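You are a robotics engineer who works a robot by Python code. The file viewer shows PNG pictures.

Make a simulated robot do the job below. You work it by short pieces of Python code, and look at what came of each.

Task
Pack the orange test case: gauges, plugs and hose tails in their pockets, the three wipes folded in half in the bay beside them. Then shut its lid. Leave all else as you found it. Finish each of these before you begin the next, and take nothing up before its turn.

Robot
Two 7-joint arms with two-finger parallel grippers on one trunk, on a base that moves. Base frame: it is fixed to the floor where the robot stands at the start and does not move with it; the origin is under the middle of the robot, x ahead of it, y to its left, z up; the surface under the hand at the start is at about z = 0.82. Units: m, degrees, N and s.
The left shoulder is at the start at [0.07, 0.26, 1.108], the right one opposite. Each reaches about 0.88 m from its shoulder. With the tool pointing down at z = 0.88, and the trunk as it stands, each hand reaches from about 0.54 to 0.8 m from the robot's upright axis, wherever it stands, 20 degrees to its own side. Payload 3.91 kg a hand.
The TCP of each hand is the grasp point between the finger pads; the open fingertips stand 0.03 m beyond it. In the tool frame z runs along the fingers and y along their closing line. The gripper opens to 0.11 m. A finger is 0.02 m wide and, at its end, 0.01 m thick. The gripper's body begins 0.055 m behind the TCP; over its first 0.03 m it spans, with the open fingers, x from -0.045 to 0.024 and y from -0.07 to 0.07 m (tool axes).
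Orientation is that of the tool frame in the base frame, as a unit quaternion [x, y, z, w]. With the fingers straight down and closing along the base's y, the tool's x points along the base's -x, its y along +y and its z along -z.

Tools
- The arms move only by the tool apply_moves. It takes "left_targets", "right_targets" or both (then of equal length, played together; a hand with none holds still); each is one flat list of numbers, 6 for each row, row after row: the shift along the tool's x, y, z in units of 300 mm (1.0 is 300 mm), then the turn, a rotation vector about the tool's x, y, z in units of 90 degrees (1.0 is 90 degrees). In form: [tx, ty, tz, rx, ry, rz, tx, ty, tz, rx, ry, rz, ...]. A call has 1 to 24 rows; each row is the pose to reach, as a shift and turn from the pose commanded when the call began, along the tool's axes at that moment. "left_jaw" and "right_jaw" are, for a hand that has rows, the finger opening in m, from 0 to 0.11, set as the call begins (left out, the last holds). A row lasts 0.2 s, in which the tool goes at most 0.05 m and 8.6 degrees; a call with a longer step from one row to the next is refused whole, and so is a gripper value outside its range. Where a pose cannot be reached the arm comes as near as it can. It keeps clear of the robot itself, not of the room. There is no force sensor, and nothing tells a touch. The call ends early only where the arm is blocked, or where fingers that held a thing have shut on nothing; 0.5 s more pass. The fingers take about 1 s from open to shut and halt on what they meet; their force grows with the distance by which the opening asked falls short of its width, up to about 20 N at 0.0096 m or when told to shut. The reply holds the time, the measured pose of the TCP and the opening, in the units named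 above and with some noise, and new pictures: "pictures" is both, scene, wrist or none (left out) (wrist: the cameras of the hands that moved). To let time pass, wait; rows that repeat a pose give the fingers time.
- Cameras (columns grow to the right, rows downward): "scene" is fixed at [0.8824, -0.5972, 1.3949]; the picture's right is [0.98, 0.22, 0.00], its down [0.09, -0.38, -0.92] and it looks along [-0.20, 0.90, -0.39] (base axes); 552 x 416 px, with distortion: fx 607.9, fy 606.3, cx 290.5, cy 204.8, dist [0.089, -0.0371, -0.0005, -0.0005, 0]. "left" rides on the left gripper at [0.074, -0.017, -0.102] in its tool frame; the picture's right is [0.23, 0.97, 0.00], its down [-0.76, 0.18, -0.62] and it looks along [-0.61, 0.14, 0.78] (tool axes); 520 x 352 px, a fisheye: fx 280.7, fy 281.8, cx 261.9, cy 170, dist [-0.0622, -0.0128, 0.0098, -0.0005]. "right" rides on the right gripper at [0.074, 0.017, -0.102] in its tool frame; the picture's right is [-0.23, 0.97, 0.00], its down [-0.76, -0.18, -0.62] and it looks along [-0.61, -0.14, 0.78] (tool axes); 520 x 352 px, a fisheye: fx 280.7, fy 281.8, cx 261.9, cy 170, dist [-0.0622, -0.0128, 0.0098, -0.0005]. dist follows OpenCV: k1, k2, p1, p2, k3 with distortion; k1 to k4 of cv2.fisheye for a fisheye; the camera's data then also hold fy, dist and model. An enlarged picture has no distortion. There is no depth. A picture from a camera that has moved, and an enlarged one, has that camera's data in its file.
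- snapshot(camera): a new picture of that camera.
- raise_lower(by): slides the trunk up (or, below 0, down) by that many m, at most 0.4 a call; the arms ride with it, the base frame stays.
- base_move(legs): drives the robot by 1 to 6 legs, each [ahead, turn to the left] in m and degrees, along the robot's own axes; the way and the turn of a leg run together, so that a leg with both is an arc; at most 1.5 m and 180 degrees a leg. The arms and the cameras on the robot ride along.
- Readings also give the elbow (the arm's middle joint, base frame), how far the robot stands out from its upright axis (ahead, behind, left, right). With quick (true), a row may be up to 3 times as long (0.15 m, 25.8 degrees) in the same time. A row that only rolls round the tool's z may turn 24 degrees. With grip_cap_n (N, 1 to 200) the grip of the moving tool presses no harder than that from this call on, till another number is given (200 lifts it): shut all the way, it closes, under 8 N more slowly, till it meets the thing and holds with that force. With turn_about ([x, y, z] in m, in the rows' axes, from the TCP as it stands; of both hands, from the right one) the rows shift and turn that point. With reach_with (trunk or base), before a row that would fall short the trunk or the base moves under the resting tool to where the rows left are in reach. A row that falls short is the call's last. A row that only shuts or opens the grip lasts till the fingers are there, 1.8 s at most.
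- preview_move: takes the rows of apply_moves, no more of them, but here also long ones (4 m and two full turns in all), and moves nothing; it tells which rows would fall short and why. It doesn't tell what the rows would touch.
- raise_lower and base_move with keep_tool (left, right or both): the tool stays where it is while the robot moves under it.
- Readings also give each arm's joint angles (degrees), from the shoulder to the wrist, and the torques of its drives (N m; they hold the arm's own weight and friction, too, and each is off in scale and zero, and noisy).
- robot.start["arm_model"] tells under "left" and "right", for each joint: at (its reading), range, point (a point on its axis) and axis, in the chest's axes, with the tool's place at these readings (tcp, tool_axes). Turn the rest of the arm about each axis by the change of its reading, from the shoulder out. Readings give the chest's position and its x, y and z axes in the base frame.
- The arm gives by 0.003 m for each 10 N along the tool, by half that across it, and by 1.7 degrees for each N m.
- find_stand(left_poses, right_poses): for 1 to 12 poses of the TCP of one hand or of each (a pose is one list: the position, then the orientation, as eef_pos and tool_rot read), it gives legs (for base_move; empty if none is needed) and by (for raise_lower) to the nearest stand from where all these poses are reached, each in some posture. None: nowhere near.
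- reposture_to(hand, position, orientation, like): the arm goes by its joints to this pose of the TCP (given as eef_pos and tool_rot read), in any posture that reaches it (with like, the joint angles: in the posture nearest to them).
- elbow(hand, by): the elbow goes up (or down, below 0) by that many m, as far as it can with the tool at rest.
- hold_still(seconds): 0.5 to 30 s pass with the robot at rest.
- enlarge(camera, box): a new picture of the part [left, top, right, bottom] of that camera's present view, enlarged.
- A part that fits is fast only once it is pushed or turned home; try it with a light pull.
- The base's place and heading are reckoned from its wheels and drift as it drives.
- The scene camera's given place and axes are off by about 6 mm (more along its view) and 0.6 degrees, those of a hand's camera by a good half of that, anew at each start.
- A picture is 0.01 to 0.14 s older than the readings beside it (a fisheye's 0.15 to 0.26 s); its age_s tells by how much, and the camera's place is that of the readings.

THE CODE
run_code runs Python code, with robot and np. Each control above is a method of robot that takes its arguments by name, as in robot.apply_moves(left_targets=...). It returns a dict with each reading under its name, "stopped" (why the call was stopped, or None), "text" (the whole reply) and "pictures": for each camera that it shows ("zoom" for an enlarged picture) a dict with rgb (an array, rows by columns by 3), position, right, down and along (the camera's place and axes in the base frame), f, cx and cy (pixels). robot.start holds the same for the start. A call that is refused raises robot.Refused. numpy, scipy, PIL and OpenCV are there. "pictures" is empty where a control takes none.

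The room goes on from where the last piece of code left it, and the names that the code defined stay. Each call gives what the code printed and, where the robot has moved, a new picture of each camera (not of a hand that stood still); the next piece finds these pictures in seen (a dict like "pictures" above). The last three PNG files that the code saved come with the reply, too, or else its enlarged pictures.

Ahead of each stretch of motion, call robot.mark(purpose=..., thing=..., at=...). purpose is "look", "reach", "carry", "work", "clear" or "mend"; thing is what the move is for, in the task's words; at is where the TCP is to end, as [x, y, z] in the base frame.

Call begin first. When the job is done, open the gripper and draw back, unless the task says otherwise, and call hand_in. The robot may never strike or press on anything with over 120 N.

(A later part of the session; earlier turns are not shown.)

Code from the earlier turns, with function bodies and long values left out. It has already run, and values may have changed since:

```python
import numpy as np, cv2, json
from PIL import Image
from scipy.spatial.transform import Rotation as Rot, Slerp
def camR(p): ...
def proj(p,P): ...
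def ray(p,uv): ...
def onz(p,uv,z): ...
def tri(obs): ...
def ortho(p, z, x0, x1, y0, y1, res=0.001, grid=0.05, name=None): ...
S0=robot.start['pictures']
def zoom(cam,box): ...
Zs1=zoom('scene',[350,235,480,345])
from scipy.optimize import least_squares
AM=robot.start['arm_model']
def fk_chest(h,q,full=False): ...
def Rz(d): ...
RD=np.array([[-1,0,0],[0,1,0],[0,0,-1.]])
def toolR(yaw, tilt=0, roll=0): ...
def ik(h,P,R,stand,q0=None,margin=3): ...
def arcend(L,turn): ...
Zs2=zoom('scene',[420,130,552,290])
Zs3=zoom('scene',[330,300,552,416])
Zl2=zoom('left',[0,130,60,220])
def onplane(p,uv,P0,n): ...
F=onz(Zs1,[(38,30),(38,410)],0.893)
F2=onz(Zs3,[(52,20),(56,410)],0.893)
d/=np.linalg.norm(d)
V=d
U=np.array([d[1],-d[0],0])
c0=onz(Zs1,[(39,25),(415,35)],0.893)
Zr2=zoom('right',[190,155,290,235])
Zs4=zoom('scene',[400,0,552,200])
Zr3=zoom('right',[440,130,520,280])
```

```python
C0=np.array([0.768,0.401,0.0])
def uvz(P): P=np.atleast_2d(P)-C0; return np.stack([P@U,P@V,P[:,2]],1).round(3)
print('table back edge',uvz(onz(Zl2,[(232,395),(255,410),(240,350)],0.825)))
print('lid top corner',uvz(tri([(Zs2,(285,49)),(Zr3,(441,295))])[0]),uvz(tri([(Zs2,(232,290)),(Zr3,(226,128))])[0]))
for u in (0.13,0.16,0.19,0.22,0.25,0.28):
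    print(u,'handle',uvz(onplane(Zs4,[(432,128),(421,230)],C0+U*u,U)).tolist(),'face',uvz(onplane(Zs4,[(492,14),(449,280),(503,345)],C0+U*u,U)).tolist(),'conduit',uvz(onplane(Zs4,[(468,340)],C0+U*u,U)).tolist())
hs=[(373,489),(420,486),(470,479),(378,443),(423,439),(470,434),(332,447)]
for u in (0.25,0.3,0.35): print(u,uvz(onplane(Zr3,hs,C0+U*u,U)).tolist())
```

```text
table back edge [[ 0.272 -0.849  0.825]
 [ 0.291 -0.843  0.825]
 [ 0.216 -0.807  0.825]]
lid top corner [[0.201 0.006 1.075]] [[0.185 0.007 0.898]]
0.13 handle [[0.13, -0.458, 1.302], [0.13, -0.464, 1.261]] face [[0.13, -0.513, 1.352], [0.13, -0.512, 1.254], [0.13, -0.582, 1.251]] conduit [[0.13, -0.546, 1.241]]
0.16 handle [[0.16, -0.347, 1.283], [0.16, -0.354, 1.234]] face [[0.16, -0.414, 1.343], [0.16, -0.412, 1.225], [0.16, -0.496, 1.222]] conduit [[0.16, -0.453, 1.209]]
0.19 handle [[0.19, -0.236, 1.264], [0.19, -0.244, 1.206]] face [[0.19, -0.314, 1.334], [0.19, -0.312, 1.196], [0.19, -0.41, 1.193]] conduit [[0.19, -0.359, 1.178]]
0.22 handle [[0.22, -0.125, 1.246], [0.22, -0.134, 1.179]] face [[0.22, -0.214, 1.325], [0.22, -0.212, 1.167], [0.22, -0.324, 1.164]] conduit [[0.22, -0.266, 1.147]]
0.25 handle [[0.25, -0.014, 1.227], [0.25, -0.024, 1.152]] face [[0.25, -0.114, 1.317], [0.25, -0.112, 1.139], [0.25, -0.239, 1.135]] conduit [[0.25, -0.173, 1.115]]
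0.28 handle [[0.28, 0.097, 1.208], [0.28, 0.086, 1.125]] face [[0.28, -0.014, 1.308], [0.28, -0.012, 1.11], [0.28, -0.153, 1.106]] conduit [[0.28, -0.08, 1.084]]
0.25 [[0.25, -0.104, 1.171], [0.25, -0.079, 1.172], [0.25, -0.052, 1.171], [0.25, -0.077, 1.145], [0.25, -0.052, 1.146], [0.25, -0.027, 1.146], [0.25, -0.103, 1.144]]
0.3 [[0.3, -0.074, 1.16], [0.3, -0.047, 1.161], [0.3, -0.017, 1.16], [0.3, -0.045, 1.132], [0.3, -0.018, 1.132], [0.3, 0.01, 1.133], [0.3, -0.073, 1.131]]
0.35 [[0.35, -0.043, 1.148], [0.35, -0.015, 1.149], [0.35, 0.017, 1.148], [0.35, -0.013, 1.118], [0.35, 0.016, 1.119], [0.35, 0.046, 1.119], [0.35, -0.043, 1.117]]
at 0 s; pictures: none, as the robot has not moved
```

```python
Zs5=zoom('scene',[140,0,300,165])
im=Zs5['rgb'].copy()
Pl=np.array(robot.start['left_eef_pos']); Rl=Rot.from_quat(robot.start['left_tool_rot']).as_matrix()
def drawbox(im,p,P,R,lo,hi,col):
    c=np.array([[x,y,z] for x in (lo[0],hi[0]) for y in (lo[1],hi[1]) for z in (lo[2],hi[2])]); uv=proj(p,P+c@R.T)
    for i in range(8):
        for j in range(i):
            if bin(i^j).count('1')==1: cv2.line(im,tuple(uv[i].round().astype(int)),tuple(uv[j].round().astype(int)),col,1)
drawbox(im,Zs5,Pl,Rl,(-.045,-.07,-.085),(.024,.07,-.055),(255,0,0))
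drawbox(im,Zs5,Pl,Rl,(-.01,-.065,-.0),(.01,-.055,.03),(0,255,0))
drawbox(im,Zs5,Pl,Rl,(-.01,.055,-.0),(.01,.065,.03),(0,255,0))
drawbox(im,Zs5,Pl,Rl,(-.05,-.0,-.19),(.05,.0,-.085),(255,255,0))
Image.fromarray(im).save('g.png')
Zr4=zoom('right',[0,70,230,270]); Image.fromarray(Zr4['rgb']).save('g2.png')
Zl4=zoom('left',[0,120,50,260]); Image.fromarray(Zl4['rgb']).save('g3.png')
```

```text
at 0 s; pictures: g.png, g2.png, g3.png
```

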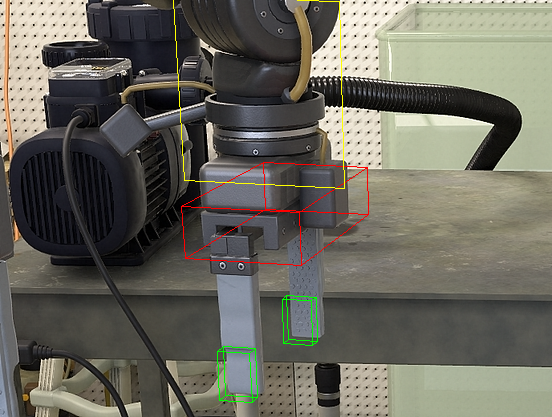

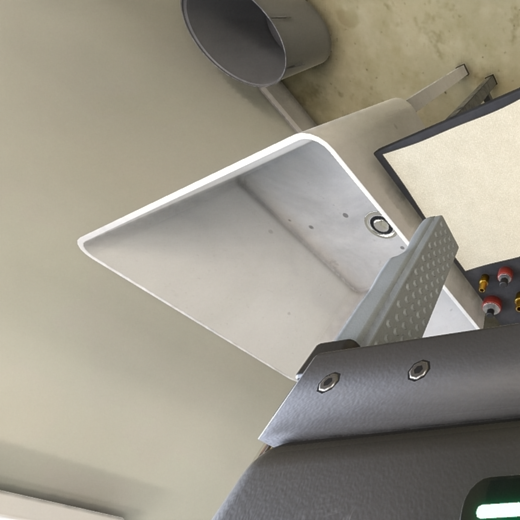

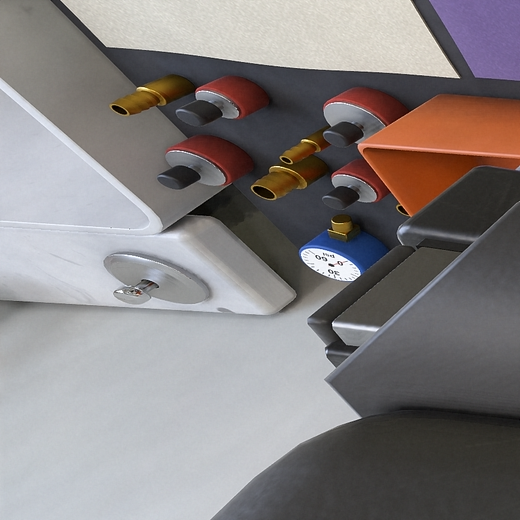

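```python
for z in (0.86,0.88,0.90,0.92):
    print(z,uvz(onz(Zr4,[(332,150),(478,325)],z)).tolist(),uvz(onz(Zl4,[(0,105),(150,216),(160,232),(190,214),(295,292)],z)).tolist())
def ikm(h,P,R,stand,seeds):
    best=None
    for s in seeds:
        q,e=ik(h,P,R,stand,s)
        if best is None or e<best[1]: best=(q,e)
        if e<1: break
    return best
seeds=[AM['left']['at'],[57,109,-64,110,-70,8,100],[20,70,-30,70,-60,30,100],[100,30,-110,70,-75,30,120]]
def W(u,v,z): return C0+U*u+V*v+np.array([0,0,z])
A0=7.5
PL={'g1':((1.01,-0.195,0.862),-10),'g2':((1.033,-0.293,0.862),-20),'pB':((0.857,-0.197,0.875),-20),'p4':((0.932,-0.343,0.875),-25),'t':((0.862,-0.333,0.875),-30),'tm':((0.925,-0.178,0.875),-10),
 'G1':((0.90,0.37,0.92),A0),'G2':((0.91,0.30,0.92),A0),'P1':((0.81,0.36,0.93),A0),'P4':((0.836,0.18,0.93),A0),'H':((0.94,0.19,0.93),A0),'mid':((0.92,0.0,0.98),0),'midhi':((0.87,0.05,1.0),0)}
for L,turn,zc in [(0.25,-35,1.108),(0.27,-35,1.108),(0.27,-45,1.108),(0.27,-35,1.2)]:
    x,y=arcend(L,turn); print('stand',round(x,3),round(y,3),turn,zc,'shoulder',(Rz(turn)@[0.07,0.26,0]+[x,y,0]).round(3))
    for k,(P,yaw) in PL.items():
        q,e=ikm('left',P,toolR(yaw,12),(x,y,turn,zc),seeds)
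        print('  ',yaw,k,'%.1f'%e,q.round(0))
```

```text
0.86 [[-0.308, -0.813, 0.86], [0.096, -0.807, 0.86]] [[0.012, -0.85, 0.86], [0.122, -0.833, 0.86], [0.141, -0.841, 0.86], [0.116, -0.797, 0.86], [0.214, -0.778, 0.86]]
0.88 [[-0.31, -0.797, 0.88], [0.076, -0.791, 0.88]] [[-0.004, -0.81, 0.88], [0.099, -0.794, 0.88], [0.118, -0.801, 0.88], [0.094, -0.76, 0.88], [0.187, -0.742, 0.88]]
0.9 [[-0.311, -0.781, 0.9], [0.056, -0.776, 0.9]] [[-0.02, -0.77, 0.9], [0.077, -0.755, 0.9], [0.095, -0.761, 0.9], [0.072, -0.723, 0.9], [0.16, -0.705, 0.9]]
0.92 [[-0.313, -0.765, 0.92], [0.037, -0.76, 0.92]] [[-0.036, -0.729, 0.92], [0.055, -0.715, 0.92], [0.072, -0.721, 0.92], [0.05, -0.685, 0.92], [0.133, -0.669, 0.92]]
stand 0.235 -0.074 -35 1.108 shoulder [0.441 0.099 0.   ]
   -10 g1 0.0 [ 106.   20. -134.   58.  -58.   21.  157.]
   -20 g2 0.0 [ 81.   6. -10.  11. -40. -77.  53.]
   -20 pB 1.7 [ 100.   32. -101.   97.  -81.   -4.  169.]
   -25 p4 0.0 [ 105.    2. -135.   49.  -56.   29.  155.]
   -30 t 0.0 [ 108.    9. -126.   73.  -59.   15.  162.]
   -10 tm 0.0 [ 106.   31. -115.   85.  -72.    3.  168.]
   7.5 G1 0.0 [ 49. 105. -49.  91. -81.   3. 123.]
   7.5 G2 0.0 [ 28. 102. -27.  98. -81.   2. 136.]
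   7.5 P1 0.0 [ 64. 116. -61. 113. -81.   4. 134.]
   7.5 P4 3.9 [  2. 105.   1. 126. -81.   3. 169.]
   7.5 H 0.0 [-22. 113.  12. 101. -69.   8. 154.]
   0 mid 3.4 [ 129.   53. -125.  103.  -81.   10.  169.]
   0 midhi 17.6 [-35. 121.  44. 114. -81.  14. 169.]
stand 0.254 -0.08 -35 1.108 shoulder [0.46  0.093 0.   ]
   -10 g1 0.0 [ 107.   23. -133.   66.  -58.   17.  161.]
   -20 g2 0.5 [  95.    1. -144.   21.  -58.   43.  141.]
   -20 pB 14.9 [ 100.   34. -100.  100.  -81.   -4.  169.]
   -25 p4 0.0 [ 106.    5. -132.   58.  -57.   24.  158.]
   -30 t 0.0 [ 110.    9. -126.   79.  -58.   14.  166.]
   -10 tm 0.0 [ 101.   34. -103.   89.  -80.   -3.  169.]
   7.5 G1 0.0 [ 56. 107. -55.  95. -81.   3. 124.]
   7.5 G2 0.0 [ 39. 104. -38. 102. -81.   2. 137.]
   7.5 P1 0.0 [ 66. 119. -64. 116. -81.   4. 134.]
   7.5 P4 8.9 [ 13. 105.  -9. 129. -81.   3. 169.]
   7.5 H 0.0 [-15. 115.   2. 106. -64.   8. 157.]
   0 mid 13.9 [ 131.   55. -126.  106.  -81.   11.  169.]
   0 midhi 26.6 [-31. 119.  41. 117. -81.  15. 169.]
stand 0.243 -0.101 -45 1.108 shoulder [0.476 0.034 0.   ]
   -10 g1 0.0 [ 112.   43. -134.   80.  -61.    9.  161.]
   -20 g2 0.0 [ 106.   27. -136.   57.  -57.   22.  150.]
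   -20 pB 25.8 [ 103.   53. -103.  110.  -81.   -4.  169.]
   -25 p4 0.0 [ 109.   26. -127.   76.  -62.   12.  161.]
   -30 t 0.0 [ 111.   29. -124.   94.  -63.    5.  169.]
   -10 tm 9.6 [ 104.   54. -106.   99.  -81.   -4.  169.]
   7.5 G1 0.0 [ 72. 120. -72.  87. -81.   4. 113.]
   7.5 G2 0.0 [ 68. 116. -68.  98. -81.   3. 127.]
   7.5 P1 0.0 [ 75. 133. -74. 108. -81.   5. 120.]
   7.5 P4 0.0 [ 55. 117. -54. 130. -79.   3. 161.]
   7.5 H 0.0 [ 44. 108. -44. 104. -81.   3. 146.]
   0 mid 5.4 [-19. 113.  24. 114. -81.  10. 169.]
   0 midhi 10.7 [  9. 114.   0. 125. -81.  14. 169.]
stand 0.254 -0.08 -35 1.2 shoulder [0.46  0.093 0.   ]
   -10 g1 0.0 [  95.   23. -127.   60.  -56.   10.  157.]
   -20 g2 0.0 [ 74.   6. -19.  12. -45. -66.  61.]
   -20 pB 0.0 [ 86.  33. -96.  98. -80. -16. 169.]
   -25 p4 0.0 [  97.    4. -134.   53.  -52.   19.  158.]
   -30 t 0.0 [ 100.    8. -127.   75.  -54.    7.  164.]
   -10 tm 0.0 [  95.   33. -113.   86.  -67.   -6.  169.]
   7.5 G1 0.0 [ 104.  105. -102.   92.  -81.   -9.  119.]
   7.5 G2 0.0 [ 106.   99. -106.   99.  -81.  -11.  133.]
   7.5 P1 0.0 [ 93. 116. -93. 114. -81.  -9. 129.]
   7.5 P4 1.4 [ 16.  94. -21. 128. -81. -12. 169.]
   7.5 H 0.0 [ 134.   81. -144.  103.  -73.   -7.  152.]
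   0 mid 14.1 [ 110.   60. -111.  106.  -81.   -2.  169.]
   0 midhi 29.6 [ 125.   69. -123.  119.  -81.    1.  169.]
at 0 s; pictures: none, as the robot has not moved
```

```python
CMD={}
LAST=dict(robot.start)
def meas(r,h): return np.array(r[h+'_eef_pos'],float),Rot.from_quat(r[h+'_tool_rot']).as_matrix()
for h in ('left','right'): CMD[h]=meas(robot.start,h)
def rows_from(P0,R0,poses):
    out=[]
    for P,R in poses:
        out+=list(R0.T@(np.array(P)-P0)/0.3)+list(np.degrees(Rot.from_matrix(R0.T@R).as_rotvec())/90)
    return [float(v) for v in out]
def prev(h,poses,stand=None):
    if stand is not None:
        Rb=Rz(stand[2]); o=np.array([stand[0],stand[1],stand[3] if len(stand)>3 else 0])
        poses=[(Rb.T@(np.array(P)-o),Rb.T@R) for P,R in poses]
    r=robot.preview_move(**{h+'_targets':rows_from(*CMD[h],poses)}); return r
T=12
seq=[((0.85,0.2,1.08),toolR(35,T)),((0.90,-0.0,1.03),toolR(25,T)),((0.98,-0.27,0.97),toolR(5,T)),((1.033,-0.293,0.862),toolR(5,T)),((1.0,-0.28,0.97),toolR(5,T)),((0.91,0.0,0.98),toolR(20,T)),((0.90,0.37,0.97),toolR(34,T)),((0.90,0.37,0.92),toolR(34,T)),
((0.9,0.3,0.98),toolR(34,T)),((0.91,0.0,0.98),toolR(20,T)),((0.857,-0.197,0.96),toolR(10,T)),((0.857,-0.197,0.875),toolR(10,T)),((0.857,-0.197,0.98),toolR(10,T)),((0.89,0.0,0.98),toolR(25,T)),((0.836,0.18,0.98),toolR(45,T)),((0.836,0.18,0.93),toolR(45,T)),((0.81,0.36,0.98),toolR(55,T)),((0.81,0.36,0.93),toolR(55,T)),((0.94,0.19,0.98),toolR(30,T)),((0.94,0.19,0.92),toolR(30,T))]
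for L,turn in [(0.25,40),(0.27,45)]:
    x,y=arcend(L,turn); r=prev('right',seq,(x,y,turn)); print(L,turn,r['text'])
```

```text
0.25 40 right hand would fall short: row 3, 4, 5, 6, 11, 12, 13, 14 (row 3: joint 3, 5 at its end (1 is at the shoulder); short by 0.227 m and 15.0 degrees; another posture of the arm reaches the last pose; with reach_with the robot looks for a place from which the rows are in reach)
0.27 45 right hand would fall short: row 2, 3, 4, 5, 6, 10, 11, 12, 13, 14 (row 2: joint 3, 5 at its end (1 is at the shoulder); short by 0.04 m and 2.0 degrees; another posture of the arm reaches the last pose; with reach_with the robot looks for a place from which the rows are in reach)
at 0 s; pictures: scene
```

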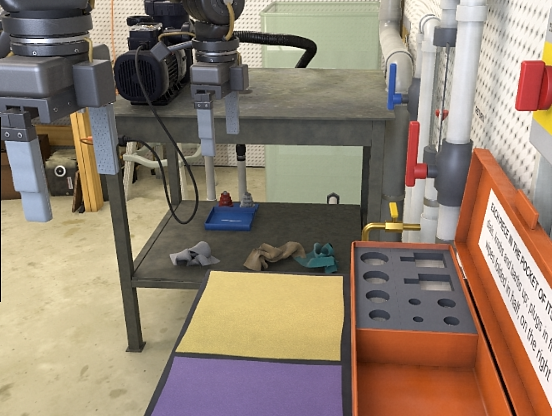

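```python
import time
t0=time.time()
def mkseq(yg2,yG,yp,yP,yH,T=12,start=(0.85,0.2,1.08),ys=35):
    ym=(yg2+yG)/2; yn=(yp+yP)/2
    return [(start,toolR(ys,T)),((0.90,-0.0,1.03),toolR(ym,T)),((0.98,-0.27,0.97),toolR(yg2,T)),((1.033,-0.293,0.862),toolR(yg2,T)),((1.0,-0.28,0.97),toolR(yg2,T)),((0.91,0.0,0.98),toolR(ym,T)),((0.90,0.37,0.97),toolR(yG,T)),((0.90,0.37,0.92),toolR(yG,T)),
((0.9,0.3,0.98),toolR(yG,T)),((0.91,0.0,0.98),toolR(ym,T)),((0.857,-0.197,0.96),toolR(yp,T)),((0.857,-0.197,0.875),toolR(yp,T)),((0.857,-0.197,0.98),toolR(yp,T)),((0.89,0.0,0.98),toolR(yn,T)),((0.836,0.18,0.98),toolR(yP,T)),((0.836,0.18,0.93),toolR(yP,T)),((0.81,0.36,0.98),toolR(yP,T)),((0.81,0.36,0.93),toolR(yP,T)),((0.94,0.19,0.98),toolR(yH,T)),((0.94,0.19,0.92),toolR(yH,T)),((0.91,0.0,0.98),toolR(yn,T)),((0.862,-0.333,0.98),toolR(yp,T)),((0.862,-0.333,0.87),toolR(yp,T))]
for dz in (0.1,0.2,0.3):
  for L,turn in [(0.25,40),(0.27,45)]:
    x,y=arcend(L,turn); r=prev('right',mkseq(5,34,10,50,35),(x,y,turn,dz)); print(dz,L,turn,r['text'][:150])
for dz in (0.0,0.1,0.2):
  for st in [(0.315,-0.16,-20),(0.28,-0.1,-30),(0.26,-0.09,-38)]:
    r=prev('left',mkseq(-30,-1,-40,-5,-5,start=(0.9,0.15,1.08),ys=-20),st+(dz,)); print(dz,st,r['text'][:150])
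print(time.time()-t0)
```

```text
Traceback (most recent call last):
  File "code17", line 10, in <module>
    x,y=arcend(L,turn); r=prev('right',mkseq(5,34,10,50,35),(x,y,turn,dz)); print(dz,L,turn,r['text'][:150])
                          ~~~~^^^^^^^^^^^^^^^^^^^^^^^^^^^^^^^^^^^^^^^^^^^^
  File "code16", line 15, in prev
    r=robot.preview_move(**{h+'_targets':rows_from(*CMD[h],poses)}); return r
Refused: row 22 goes too far
at 0 s; pictures: scene
```

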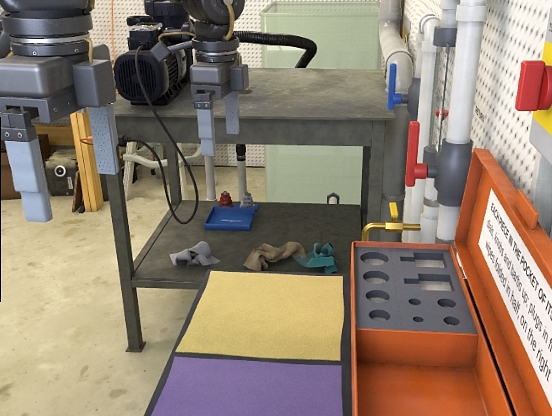

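```python
t0=time.time()
for dz in (0.1,0.2,0.3):
  for L,turn in [(0.25,40),(0.27,45)]:
    x,y=arcend(L,turn); r=prev('right',mkseq(5,34,10,50,35)[:20],(x,y,turn,dz)); print(dz,L,turn,r['text'][:150])
for dz in (0.0,0.1,0.2):
  for st in [(0.315,-0.16,-20),(0.28,-0.1,-30),(0.26,-0.09,-38)]:
    r=prev('left',mkseq(-30,-1,-40,-5,-5,start=(0.9,0.1,1.08),ys=-20)[:20],st+(dz,)); print(dz,st,r['text'][:150])
print(time.time()-t0)
```

```text
0.1 0.25 40 right hand would fall short: row 3, 4, 11, 12, 13, 14 (row 3: joint 3, 5 at its end (1 is at the shoulder); short by 0.144 m and 7.0 degrees; another 
0.1 0.27 45 right hand would fall short: row 3, 4, 5, 6, 11, 12, 13, 14 (row 3: joint 3, 5 at its end (1 is at the shoulder); short by 0.289 m and 14.0 degrees; a
0.2 0.25 40 every row is in reach
0.2 0.27 45 every row is in reach
0.3 0.25 40 every row is in reach
0.3 0.27 45 every row is in reach
0.0 (0.315, -0.16, -20) left hand would fall short: row 7, 8, 9, 10, 15, 17, 18, 19 (row 7: joint 3, 5 at its end (1 is at the shoulder); short by 0.148 m and 5.0 degrees; an
0.0 (0.28, -0.1, -30) left hand would fall short: row 7, 8, 9, 10, 15, 16, 17, 18, 19, 20 (row 7: joint 3, 5 at its end (1 is at the shoulder); short by 0.213 m and 8.0 deg
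0.0 (0.26, -0.09, -38) left hand would fall short: row 1, 2, 7, 8, 9, 10, 15, 16, 17, 18, 19, 20 (row 1: joint 3, 5 at its end (1 is at the shoulder); short by 0.067 m and 4
0.1 (0.315, -0.16, -20) left hand would fall short: row 7 (row 7: joint 3, 5 at its end (1 is at the shoulder); short by 0.052 m and 2.0 degrees; another posture of the arm r
0.1 (0.28, -0.1, -30) left hand would fall short: row 7, 8, 9, 10, 15, 17 (row 7: joint 3, 5 at its end (1 is at the shoulder); short by 0.155 m and 6.0 degrees; another po
0.1 (0.26, -0.09, -38) left hand would fall short: row 1, 7, 8, 9, 10, 15, 16, 17, 18, 19, 20 (row 1: joint 3, 5 at its end (1 is at the shoulder); short by 0.039 m and 2.0 
0.2 (0.315, -0.16, -20) every row is in reach
0.2 (0.28, -0.1, -30) left hand would fall short: row 4 (row 4: joint 3 at its end (1 is at the shoulder); short by 0.022 m and 0.0 degrees; another posture of the arm reac
0.2 (0.26, -0.09, -38) every row is in reach
4.599937200546265
at 0 s; pictures: scene
```

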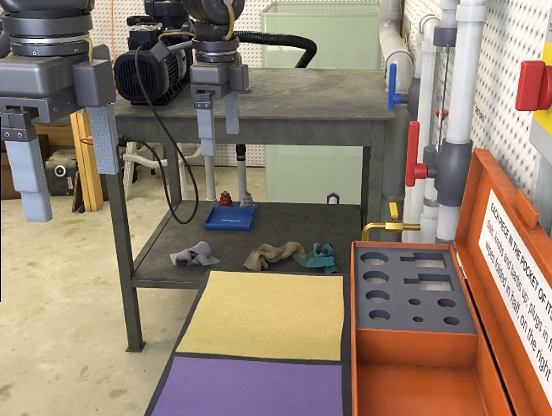

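```python
ax,ay=arcend(0.12,45); st=(0.17+ax,ay,45); print(st)
for dz in (0.2,0.25,0.3):
    r=prev('right',mkseq(5,34,10,50,35)[:20],st+(dz,)); print(dz,r['text'][:150])
    s2=[((0.85,0.2,1.08),toolR(35,12)),((0.90,0,1.0),toolR(25,12)),((0.862,-0.333,0.98),toolR(10,12)),((0.862,-0.333,0.87),toolR(10,12)),((0.93,-0.343,0.97),toolR(10,12)),((0.93,-0.343,0.87),toolR(10,12)),((1.01,-0.195,0.97),toolR(45,12)),((1.01,-0.195,0.86),toolR(45,12)),((1.0,-0.195,0.97),toolR(45,12)),((0.90,0,1.0),toolR(35,12)),((0.91,0.3,0.97),toolR(28,12)),((0.91,0.3,0.91),toolR(28,12)),((0.90,0.37,0.97),toolR(28,12)),((0.90,0.37,0.91),toolR(28,12)),((0.94,0.19,0.98),toolR(20,12)),((0.94,0.19,0.92),toolR(20,12))]
    r=prev('right',s2,st+(dz,)); print(dz,r['text'][:150])
```

```text
(np.float64(0.2780379579388527), np.float64(0.044750787429366785), 45)
0.2 every row is in reach
0.2 every row is in reach
0.25 every row is in reach
0.25 right hand would fall short: row 7, 8, 9, 10, 11, 12, 13, 14, 15, 16 (row 7: joint 3, 5 at its end (1 is at the shoulder); short by 0.045 m and 8.0 de
0.3 every row is in reach
0.3 every row is in reach
at 0 s; pictures: scene
```

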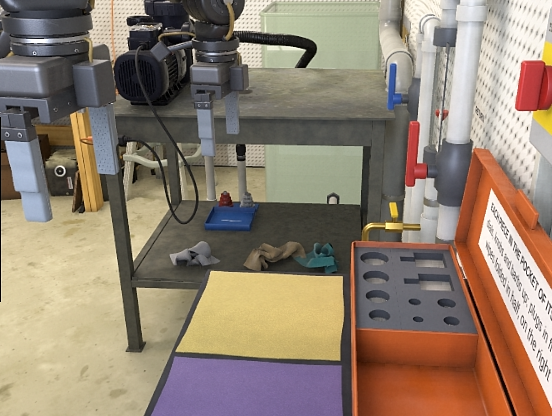

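```python
def show(r,hs=('right',)):
    print('t',r['t'],'stopped',r['stopped'],'base',r['robot x, y, heading'],'chest',r['chest position'])
    for h in hs: print(h,r[h+'_eef_pos'],r[h+'_tool_rot'],'w',r[h+'_width'],'q',r[h+'_joint angles'],'elbow',r[h+'_elbow'])
robot.mark(purpose='reach',thing='gauges',at=[0.76,0.36,1.2])
r=robot.raise_lower(by=0.29,keep_tool='right'); show(r,('left','right'))
r=robot.base_move(legs=[[0.17,0],[0.12,45]]); show(r,('left','right')); print(r['text'])
LAST=r
for h in ('left','right'): CMD[h]=meas(r,h)
```

```text
t 4.7 stopped None base [0.0008, 0.0002, 0.1] chest [0.0002, 0.0002, 1.3969]
left [0.5654, 0.2848, 1.4202] [-0.003, 1.0, -0.001, -0.003] w 0.11 q [140.7, 17.9, -137.7, 77.2, -77.3, 52.1, 134.5] elbow [0.32, 0.356, 1.666]
right [0.5616, -0.119, 1.2047] [-0.001, 1.0, -0.001, -0.001] w 0.11 q [114.8, 10.6, -119.9, 89.5, -65.3, 24.6, 167.7] elbow [0.419, -0.304, 1.541]
t 8.8 stopped None base [0.2726, 0.0432, 44.7] chest [0.2721, 0.044, 1.3968]
left [0.4721, 0.6441, 1.4204] [-0.383, 0.924, -0.002, -0.002] w 0.11 q [140.7, 17.8, -137.7, 77.2, -77.4, 52.1, 134.4] elbow [0.248, 0.521, 1.666]
right [0.7537, 0.355, 1.2059] [-0.382, 0.924, -0.001, 0.0] w 0.11 q [114.9, 10.7, -119.6, 89.6, -65.5, 24.6, 167.7] elbow [0.783, 0.122, 1.542]
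t: 8.8
left_eef_pos: [0.4721, 0.6441, 1.4204]
left_tool_rot: [-0.383, 0.924, -0.002, -0.002]
left_width: 0.11
left_joint angles: [140.7, 17.8, -137.7, 77.2, -77.4, 52.1, 134.4]
left_joint torques: [21.35, -1.17, 3.67, -4.6, 0.0, 0.45, 0.18]
left_elbow: [0.248, 0.521, 1.666]
right_eef_pos: [0.7537, 0.355, 1.2059]
right_tool_rot: [-0.382, 0.924, -0.001, 0.0]
right_width: 0.11
right_joint angles: [114.9, 10.7, -119.6, 89.6, -65.5, 24.6, 167.7]
right_joint torques: [29.92, 1.53, 6.66, -1.75, -0.07, 0.11, -0.08]
right_elbow: [0.783, 0.122, 1.542]
trunk travel left (down, up): [-0.907, 0.033]
robot x, y, heading: [0.2726, 0.0432, 44.7]
stands out: [0.62, 0.28, 0.44, 0.38]
chest position: [0.2721, 0.044, 1.3968]
chest axes: [[0.7091, 0.7051, -0.0005], [-0.7051, 0.7091, -0.0008], [-0.0002, 0.001, 1.0]]
at 9 s; pictures: scene, right, left
```

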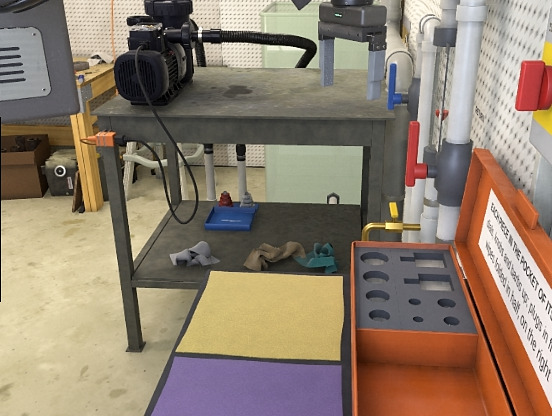

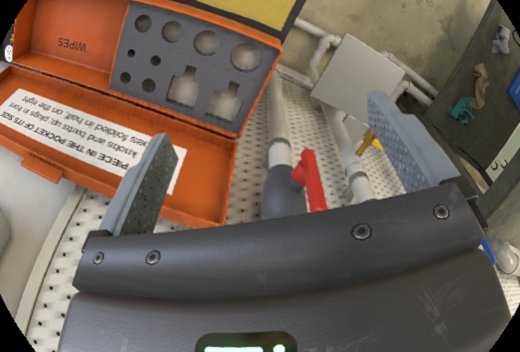

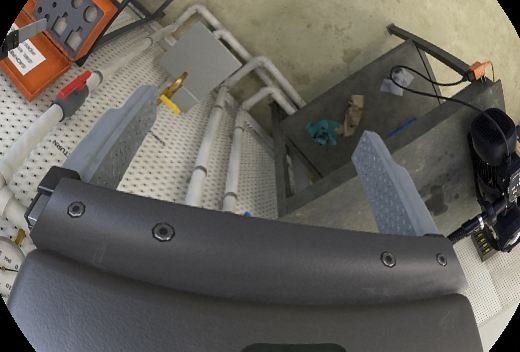

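```python
for i in range(4):
    s=robot.snapshot(camera='right'); p=s['pictures']['right']; print(p['position'],p['along'],p['right'],[k for k in s if k not in('pictures','text')][:4])
A1=zoom('right',[112,0,282,140]); A2=zoom('right',[0,0,190,200]); A3=zoom('right',[0,130,100,300])
print(A1['position'],A1['f'])
```

```text
[0.6889 0.315  1.3072] [ 0.5293  0.3263 -0.7831] [-0.5265  0.8502 -0.0016] ['stopped', 'taken']
[0.6889 0.315  1.3072] [ 0.5293  0.3263 -0.7831] [-0.5265  0.8502 -0.0016] ['stopped', 'taken']
[0.6889 0.315  1.3072] [ 0.5293  0.3263 -0.7831] [-0.5265  0.8502 -0.0016] ['stopped', 'taken']
[0.6889 0.315  1.3072] [ 0.5293  0.3263 -0.7831] [-0.5265  0.8502 -0.0016] ['stopped', 'taken']
[0.6889 0.315  1.3072] 624.2
at 9 s; pictures: 082_zoom.png, 083_zoom.png, 084_zoom.png
```

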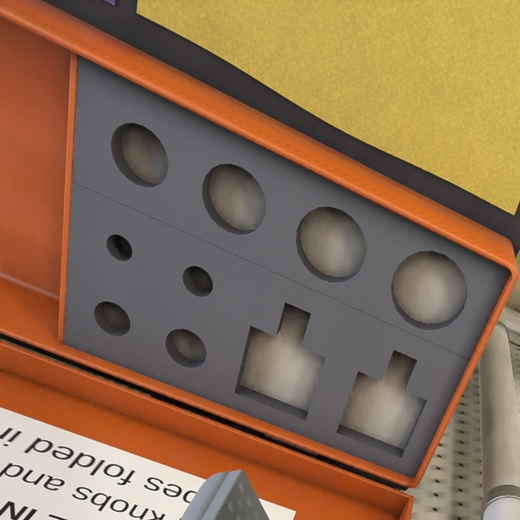

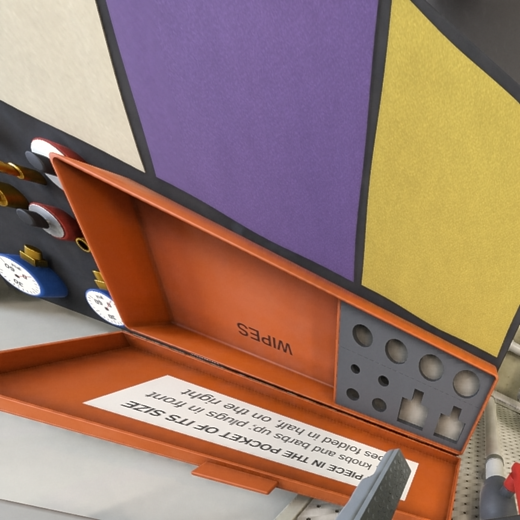

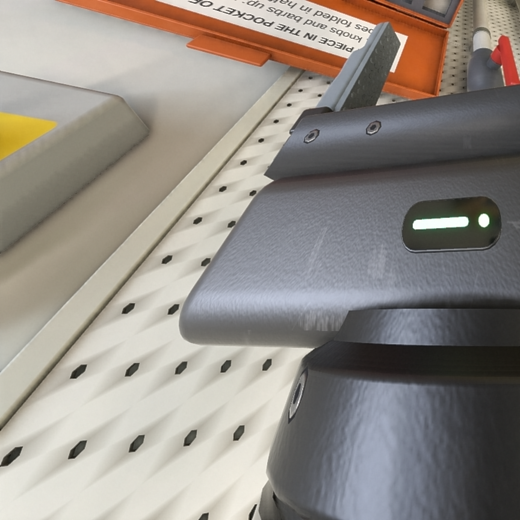

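```python
X,e=tri([(Zs4,(450,282)),(A3,(112,96))]); print(uvz(X),e)
X,e=tri([(Zs4,(455,246)),(A3,(57,122))]); print('yellow',uvz(X),e)
print('wall',uvz(onz(A3,[(148,133)],X[2]-0.02)))
A4=zoom('right',[160,20,272,130]); A5=zoom('right',[112,5,192,100])
F1=zoom('right',[135,120,195,180]); F2=zoom('right',[350,80,410,140])
def rot180(p): return np.ascontiguousarray(p['rgb'][::-1,::-1])
Image.fromarray(np.hstack([F1['rgb'],F2['rgb']])).save('f.png')
Image.fromarray(np.hstack([A4['rgb'],A5['rgb']])).save('a.png')
```

```text
[[ 0.188 -0.306  1.185]] [0.0091, 0.0091]
yellow [[ 0.188 -0.313  1.21 ]] [0.0055, 0.0055]
wall [[ 0.215 -0.28   1.19 ]]
at 9 s; pictures: f.png, a.png
```

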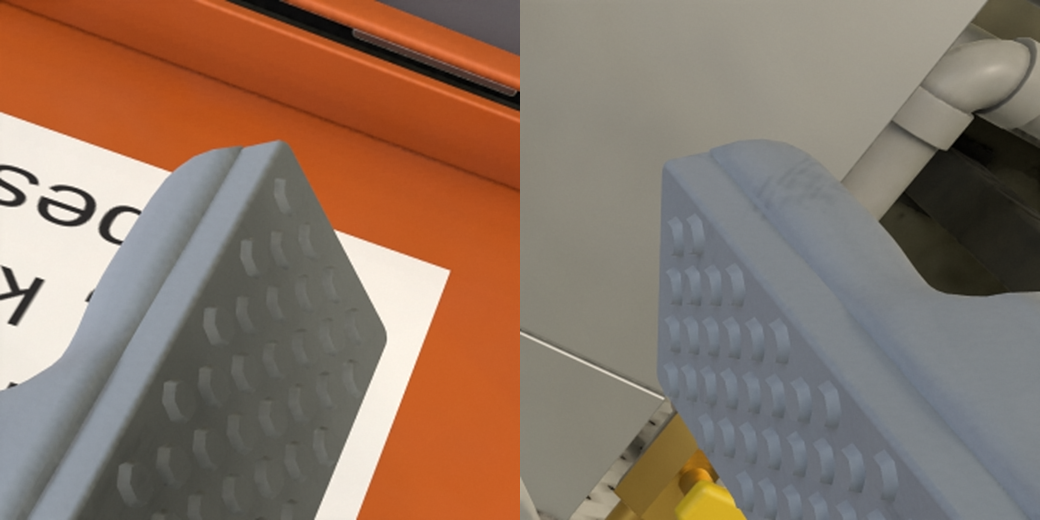

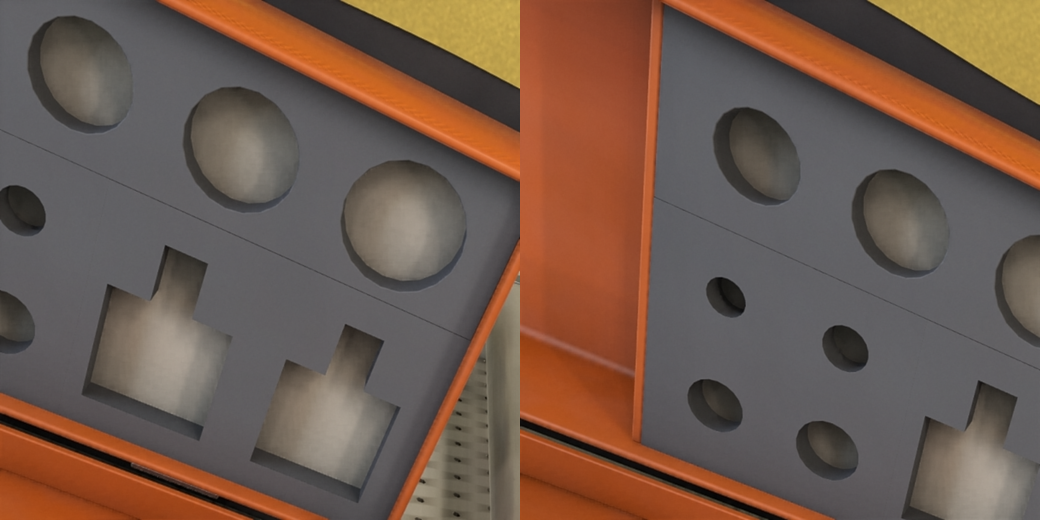

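```python
def make_path(P0,R0,wps,step=0.04,ang=7.5,rnd=0.04,ease=True,n=None):
    # rounded polyline through waypoints -> list of poses
    Ps=[np.array(P0,float)]+[np.array(w[0],float) for w in wps]; Rs=[R0]+[w[1] for w in wps]
    seg=[max(np.linalg.norm(Ps[i+1]-Ps[i])/step,np.degrees(Rot.from_matrix(Rs[i].T@Rs[i+1]).magnitude())/ang,1e-3) for i in range(len(wps))]
    s=np.r_[0,np.cumsum(seg)]; sl=Slerp(s,Rot.from_matrix(np.array(Rs))); Pa=np.array(Ps)
    lin=lambda t: np.array([np.interp(t,s,Pa[:,k]) for k in range(3)])
    def pos(t):
        for i in range(1,len(Ps)-1):
            a=min(0.5*seg[i-1],rnd/max(np.linalg.norm(Ps[i]-Ps[i-1]),1e-6)*seg[i-1]); b=min(0.5*seg[i],rnd/max(np.linalg.norm(Ps[i+1]-Ps[i]),1e-6)*seg[i])
            if s[i]-a<t<s[i]+b:
                w=(t-s[i]+a)/(a+b); return (1-w)**2*lin(s[i]-a)+2*w*(1-w)*Ps[i]+w*w*lin(s[i]+b)
        return lin(t)
    N=n or int(np.ceil(s[-1]+(1.0 if ease else 0)))
    while True:
        wt=np.ones(N)
        if ease and N>2: wt[0]=0.6; wt[-1]=0.45
        ts=np.minimum(np.cumsum(wt)/wt.sum()*s[-1],s[-1])
        out=[(pos(t),sl(t).as_matrix()) for t in ts]
        pp=[(Ps[0],R0)]+out
        ok=all(np.linalg.norm(pp[i+1][0]-pp[i][0])<0.0495 and np.degrees(Rot.from_matrix(pp[i].__getitem__(1).T@pp[i+1][1]).magnitude())<8.5 for i in range(N))
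        if ok or n: return out
        N+=1
def play(paths,jaw={},pictures=None,check=True,**kw):
    global LAST
    args={}
    for h,poses in paths.items(): args[h+'_targets']=rows_from(*CMD[h],poses)
    if check:
        pv=robot.preview_move(**args)
        if 'every row is in reach' not in pv['text']: print('PREVIEW:',pv['text']); raise RuntimeError('not in reach')
    for h,w in jaw.items():
        if w is not None: args[h+'_jaw']=w
    if pictures: args['pictures']=pictures
    r=robot.apply_moves(**args,**kw); LAST=r
    for h,poses in paths.items():
        P,R=meas(r,h); e=(P-poses[-1][0])*1000; ea=np.degrees(Rot.from_matrix(R@poses[-1][1].T).as_rotvec())
        print(h,'t',r['t'],'pos',P,'err mm',e.round(1),'deg',ea.round(2),'w',r[h+'_width'],'q',np.round(r[h+'_joint angles']).astype(int).tolist(),'stop',r['stopped'])
        CMD[h]=poses[-1] if r['stopped'] is None else (P,R)
    if r['stopped']: print(r['text'][:600])
    return r
def go(h,wps,jaw=None,hold=0,step=0.04,ang=7.5,rnd=0.04,ease=True,**kw):
    poses=make_path(*CMD[h],wps,step,ang,rnd,ease); poses+= [poses[-1]]*hold
    r=None
    while poses:
        k=len(poses) if len(poses)<=24 else (len(poses)+1)//2 if len(poses)<=48 else 24
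        r=play({h:poses[:k]},{h:jaw},**kw); poses=poses[k:]
        if r['stopped']: break
    return r
def toolpose(p,h='right'):
    # told TCP pose belonging to a picture of a hand camera
    Rc=camR(p).T; R=Rc@CT[h][1].T; return np.array(p['position'])-R@CT[h][0],R
CT={}
for h in ('left','right'):
    P,R=meas(robot.start,h); p=S0[h]
    sg=1 if h=='right' else -1
    Rct=camR(S0['right']).T; Rct=RD.T@Rct
    if h=='left': Rct=np.diag([1,-1,1])@Rct@np.diag([-1,1,1])
    U_,_,Vt=np.linalg.svd(Rct); CT[h]=(np.array([0.074,0.017*sg,-0.102]),U_@Vt)
print(CT, toolpose(A1))
robot.mark(purpose='reach',thing='gauges',at=[0.80,0.17,1.06])
r=go('right',[((0.80,0.17,1.06),toolR(40,6))])
```

```text
{'left': (array([ 0.074, -0.017, -0.102]), array([[ 2.27011172e-01, -7.62506191e-01, -6.05846710e-01],
       [ 9.73892150e-01,  1.77682580e-01,  1.41290411e-01],
       [-8.64067856e-05, -6.22103857e-01,  7.82934725e-01]])), 'right': (array([ 0.074,  0.017, -0.102]), array([[-2.27011172e-01, -7.62506191e-01, -6.05846710e-01],
       [ 9.73892150e-01, -1.77682580e-01, -1.41290411e-01],
       [ 8.64067856e-05, -6.22103857e-01,  7.82934725e-01]]))} (array([0.75337154, 0.35502863, 1.20517983]), array([[-7.08448651e-01, -7.05751453e-01,  4.76160789e-04],
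       [-7.05683988e-01,  7.08499371e-01, -1.44603946e-03],
       [ 6.75426635e-04, -1.39673470e-03, -9.99940500e-01]]))
right t 11.0 pos [0.7999 0.169  1.0599] err mm [-0.1 -1.  -0.1] deg [0.17 0.2  0.19] w 0.11 q [98, 40, -119, 118, -64, -12, 170] stop None
at 11 s; pictures: scene, right
```

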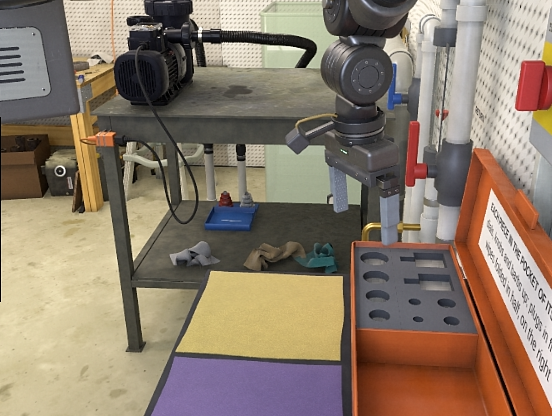

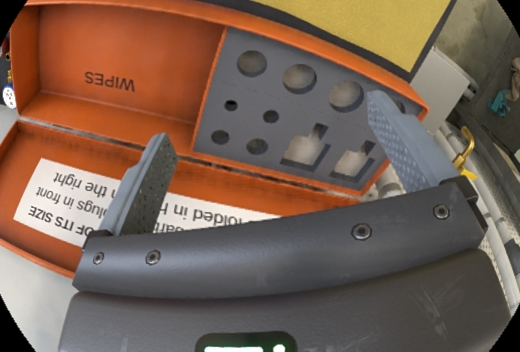

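```python
B1=zoom('right',[195,25,305,165]); B2=zoom('right',[275,70,385,190]); B3=zoom('right',[10,50,150,245])
Image.fromarray(np.hstack([B1['rgb'],B2['rgb']])).save('a.png')
robot.mark(purpose='reach',thing='gauges',at=[0.93,-0.22,1.03])
r=go('right',[((0.86,-0.05,1.04),toolR(32,10)),((0.93,-0.22,1.03),toolR(22,12))])
```

```text
right t 13.8 pos [ 0.9305 -0.2211  1.0297] err mm [ 0.5 -1.1 -0.3] deg [0.17 0.33 0.06] w 0.11 q [98, 104, -119, 106, -59, -12, 113] stop None
at 14 s; pictures: scene, right, a.png
```

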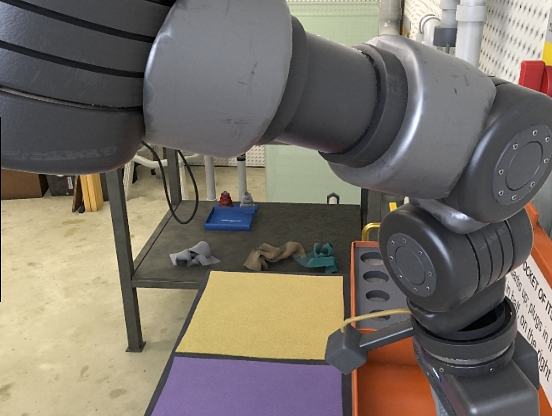

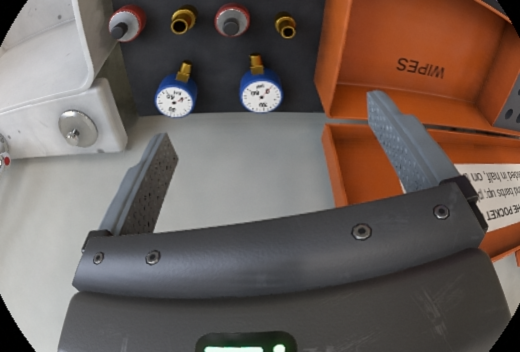

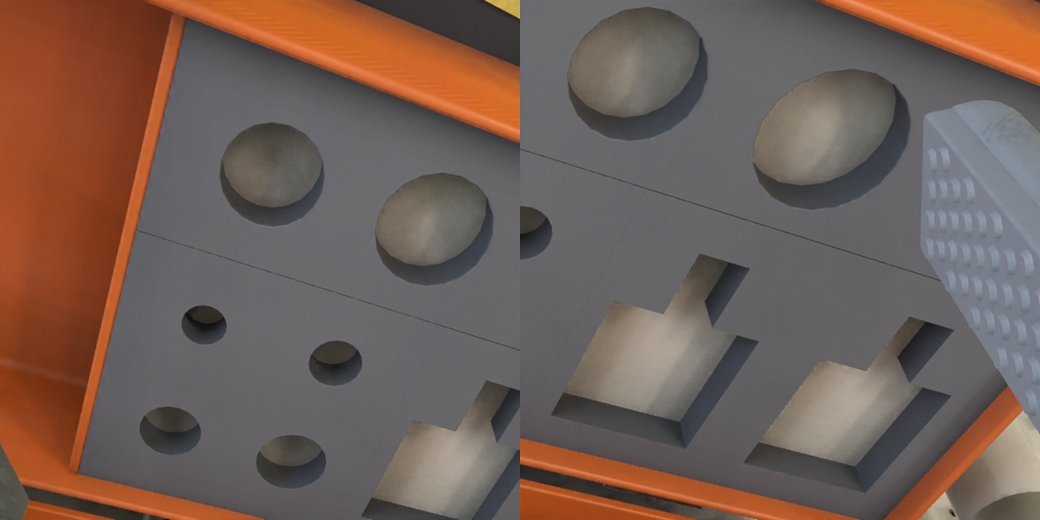

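```python
C1=zoom('right',[140,45,215,125]); C2=zoom('right',[222,42,302,122]); C3=zoom('right',[100,0,310,60]); C4=zoom('right',[380,30,470,100]); C5=zoom('right',[440,30,520,230])
Image.fromarray(np.hstack([C1['rgb'],C2['rgb']])).save('a.png')
Image.fromarray(np.hstack([C3['rgb'],C4['rgb']])).save('b.png')
Image.fromarray(np.hstack([C5['rgb'],B3['rgb']])).save('c.png')
```

```text
at 14 s; pictures: a.png, b.png, c.png
```

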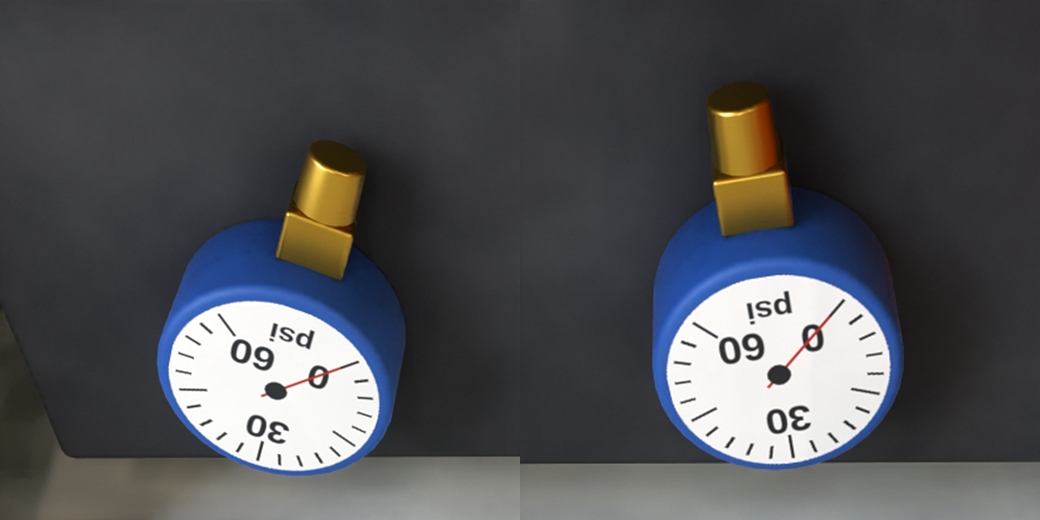

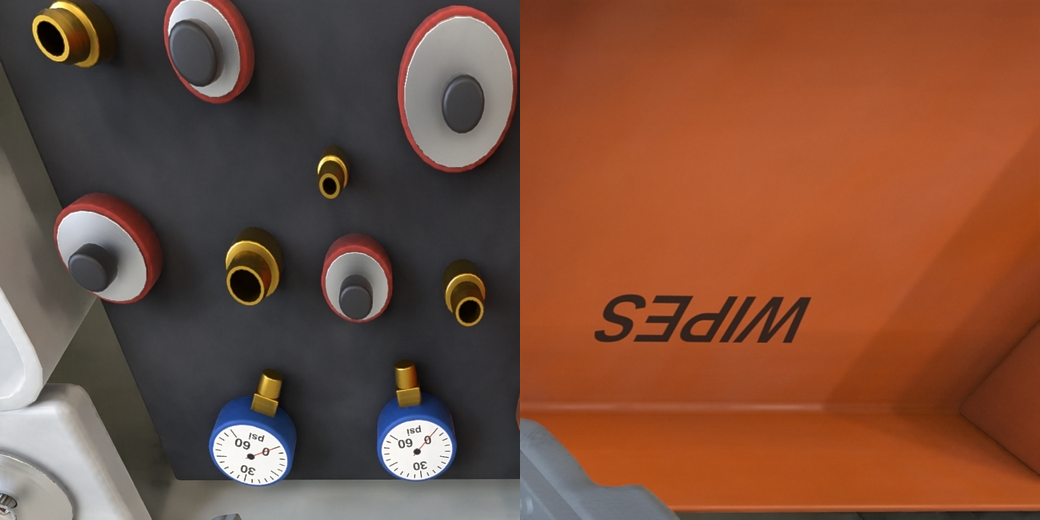

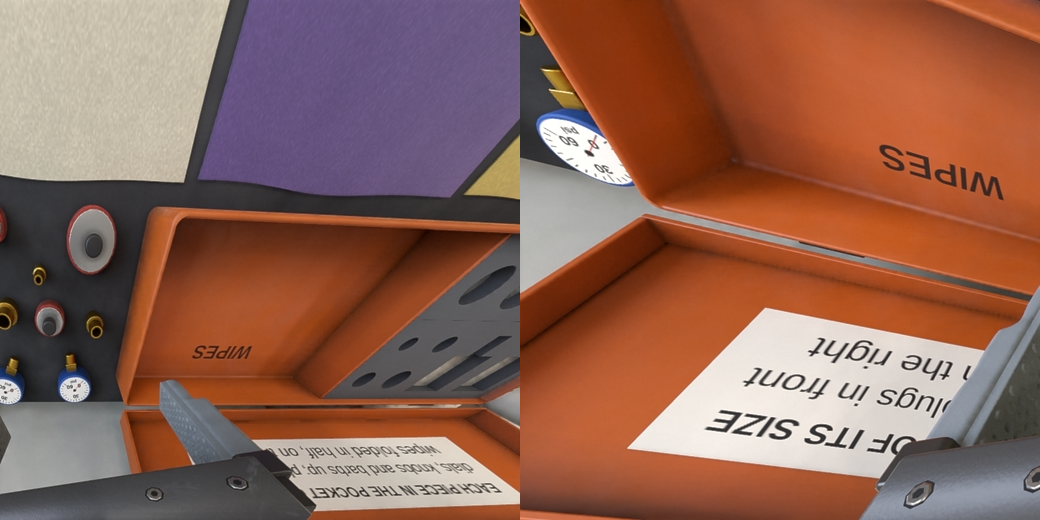

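```python
def refine(p,uv,win=4):
    g=cv2.cvtColor(p['rgb'],cv2.COLOR_RGB2GRAY); c=np.array([[uv]],np.float32)
    c2=cv2.cornerSubPix(g,c.copy(),(win,win),(-1,-1),(3,30,0.01))[0,0]
    return tuple(c2) if np.linalg.norm(c2-c[0,0])<2.5 else uv
OBS={}
def add(nm,p,uv,ref=False): OBS.setdefault(nm,[]).append((p,refine(p,uv) if ref else uv))
for nm,a,b in [('G2bl',(82,394),(32,415)),('G2br',(200,440),(166,447)),('G2tl',(107,285),(93,300)),('G2tr',(232,337),(238,341)),('G2sl',(165,246),(179,254)),('G2sr',(208,263),(229,268)),
 ('G1bl',(250,461),(224,462)),('G1br',(359,502),(346,492)),('G1tl',(286,360),(299,362)),('G1tr',(400,407),(431,396)),('G1sl',(345,324),(389,317)),('G1sr',(384,340),(434,329))]:
    add(nm,A4,a,True); add(nm,B2,b,True)
add('Wtl',C4,(276,343));add('Wtl',B3,(483,199));add('Wtl',A2,(293,355))
add('g2',C1,(275,390.5));add('g2',B3,(69,153))
add('lab1',A2,(84,404),True);add('lab1',B3,(107,449),True)
add('lab2',A2,(169,375),True);add('lab2',B3,(245,308),True)
add('h3',A5,(206,297));add('h3',B1,(204,324.5));add('h3',C5,(407.5,344))
add('h1',A5,(325.5,348.5));add('h1',B1,(335.5,362.5));add('h1',C5,(444,345))
add('h4',A5,(195,405));add('h4',B1,(170,430));add('h4',C5,(364.5,379.5))
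add('h2',A5,(307.5,449.5));add('h2',B1,(291.5,461.5));add('h2',C5,(397,378.5))
add('P4',A5,(237,156));add('P4',B1,(272.5,174));add('P4',C5,(487,285))
FING=[(F1,(284,138),(0.01,-0.055,0.03)),(F1,(390,337),(-0.01,-0.055,0.03)),(F2,(143,159),(0.01,0.055,0.03)),(F2,(137,383),(-0.01,0.055,0.03))]
DC={'right':np.zeros(6),'left':np.zeros(6)}
def fix(p,h='right',d=None):
    d=DC[h] if d is None else d
    q=dict(p); Rc=camR(p).T; Rt=Rc@CT[h][1].T
    q['position']=np.array(p['position'])+Rt@d[:3]
    Rn=Rt@Rot.from_rotvec(d[3:]).as_matrix()@Rt.T@Rc
    q['right'],q['down'],q['along']=Rn.T; return q
def angres(p,uv,X):
    r=ray(p,uv)[0]; v=X-p['position']; v/=np.linalg.norm(v); return np.cross(r,v)
def BA(wf=1.0,h='right',OBS=OBS,FING=FING):
    names=list(OBS); X0=np.array([tri(OBS[n])[0] for n in names])
    keys=sorted({tuple(p['position']) for n in names for p,_ in OBS[n]}); K=len(keys)
    def f(x):
        d=x[:6]; E=x[6:6+6*K].reshape(K,6); X=x[6+6*K:].reshape(-1,3); res=[d[:3]/0.003,d[3:]/0.005,(E[:,:3]/0.0004).ravel(),(E[:,3:]/0.001).ravel()]
        for n,Xi in zip(names,X):
            for p,uv in OBS[n]: res.append(angres(fix(p,h,d+E[keys.index(tuple(p['position']))]),uv,Xi)*p['f']/1.2)
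        for p,uv,t in FING:
            P,R=toolpose(p,h); res.append(angres(fix(p,h,d),uv,P+R@np.array(t))/0.003*wf)
        return np.concatenate(res)
    s=least_squares(f,np.r_[np.zeros(6+6*K),X0.ravel()],loss='soft_l1',x_scale=0.001)
    cov=np.linalg.inv(s.jac.T@s.jac); d=s.x[:6]
    print('d mm',(d[:3]*1000).round(2),'deg',np.degrees(d[3:]).round(3),'sd',(np.sqrt(np.diag(cov))[:6]*[1000,1000,1000,57,57,57]).round(2),'cost',round(s.cost,1))
    return d,dict(zip(names,s.x[6+6*K:].reshape(-1,3)))
for p,uv,t in FING:
    P,R=toolpose(p); print(proj(p,P+R@np.array(t)).round(0),uv)
d,X=BA(0); d,X=BA(1)
for n in OBS: print(n,X[n].round(4),tri([(fix(p,'right',d),uv) for p,uv in OBS[n]])[1])
```

```text
[[273. 152.]] (284, 138)
[[379. 351.]] (390, 337)
[[ 85. 178.]] (143, 159)
[[ 84. 397.]] (137, 383)
d mm [ 0.09 -0.13  0.08] deg [ 0.208 -0.045 -0.109] sd [2.9  2.85 2.93 0.19 0.25 0.19] cost 6.3
d mm [-2.33 -2.72  3.58] deg [ 0.261 -0.103 -0.114] sd [0.68 0.66 0.74 0.18 0.26 0.15] cost 8.0
G2bl [0.9415 0.2694 0.8795] [0.0006, 0.0006]
G2br [0.935  0.3213 0.8795] [0.0007, 0.0007]
G2tl [0.8898 0.2626 0.8793] [0.0006, 0.0006]
G2tr [0.8829 0.3147 0.8795] [0.0007, 0.0007]
G2sl [0.8628 0.2769 0.8797] [0.0006, 0.0006]
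G2sr [0.8607 0.2942 0.8796] [0.0006, 0.0006]
G1bl [0.9317 0.3447 0.8795] [0.0007, 0.0007]
G1br [0.9251 0.3965 0.8794] [0.0008, 0.0008]
G1tl [0.8807 0.3381 0.8794] [0.001, 0.001]
G1tr [0.8731 0.3898 0.8796] [0.0008, 0.0008]
G1sl [0.8531 0.3522 0.8794] [0.0007, 0.0007]
G1sr [0.8509 0.3695 0.8795] [0.0007, 0.0007]
Wtl [0.9508 0.0515 0.8252] [0.0009, 0.0009, 0.001]
g2 [ 1.1342 -0.33    0.7241] [0.0038, 0.0038]
lab1 [ 1.0358 -0.0517  1.0306] [0.0005, 0.0005]
lab2 [ 1.0259 -0.0526  0.932 ] [0.0007, 0.0007]
h3 [0.8867 0.177  0.8794] [0.0003, 0.0001, 0.0002]
h1 [0.8806 0.2246 0.8791] [0.0005, 0.0005, 0.0006]
h4 [0.934  0.1829 0.8795] [0.0005, 0.0004, 0.0001]
h2 [0.9276 0.2306 0.8796] [0.0006, 0.0005, 0.0008]
P4 [0.8299 0.1755 0.8794] [0.0004, 0.0003, 0.0002]
at 14 s; pictures: none, as the robot has not moved
```

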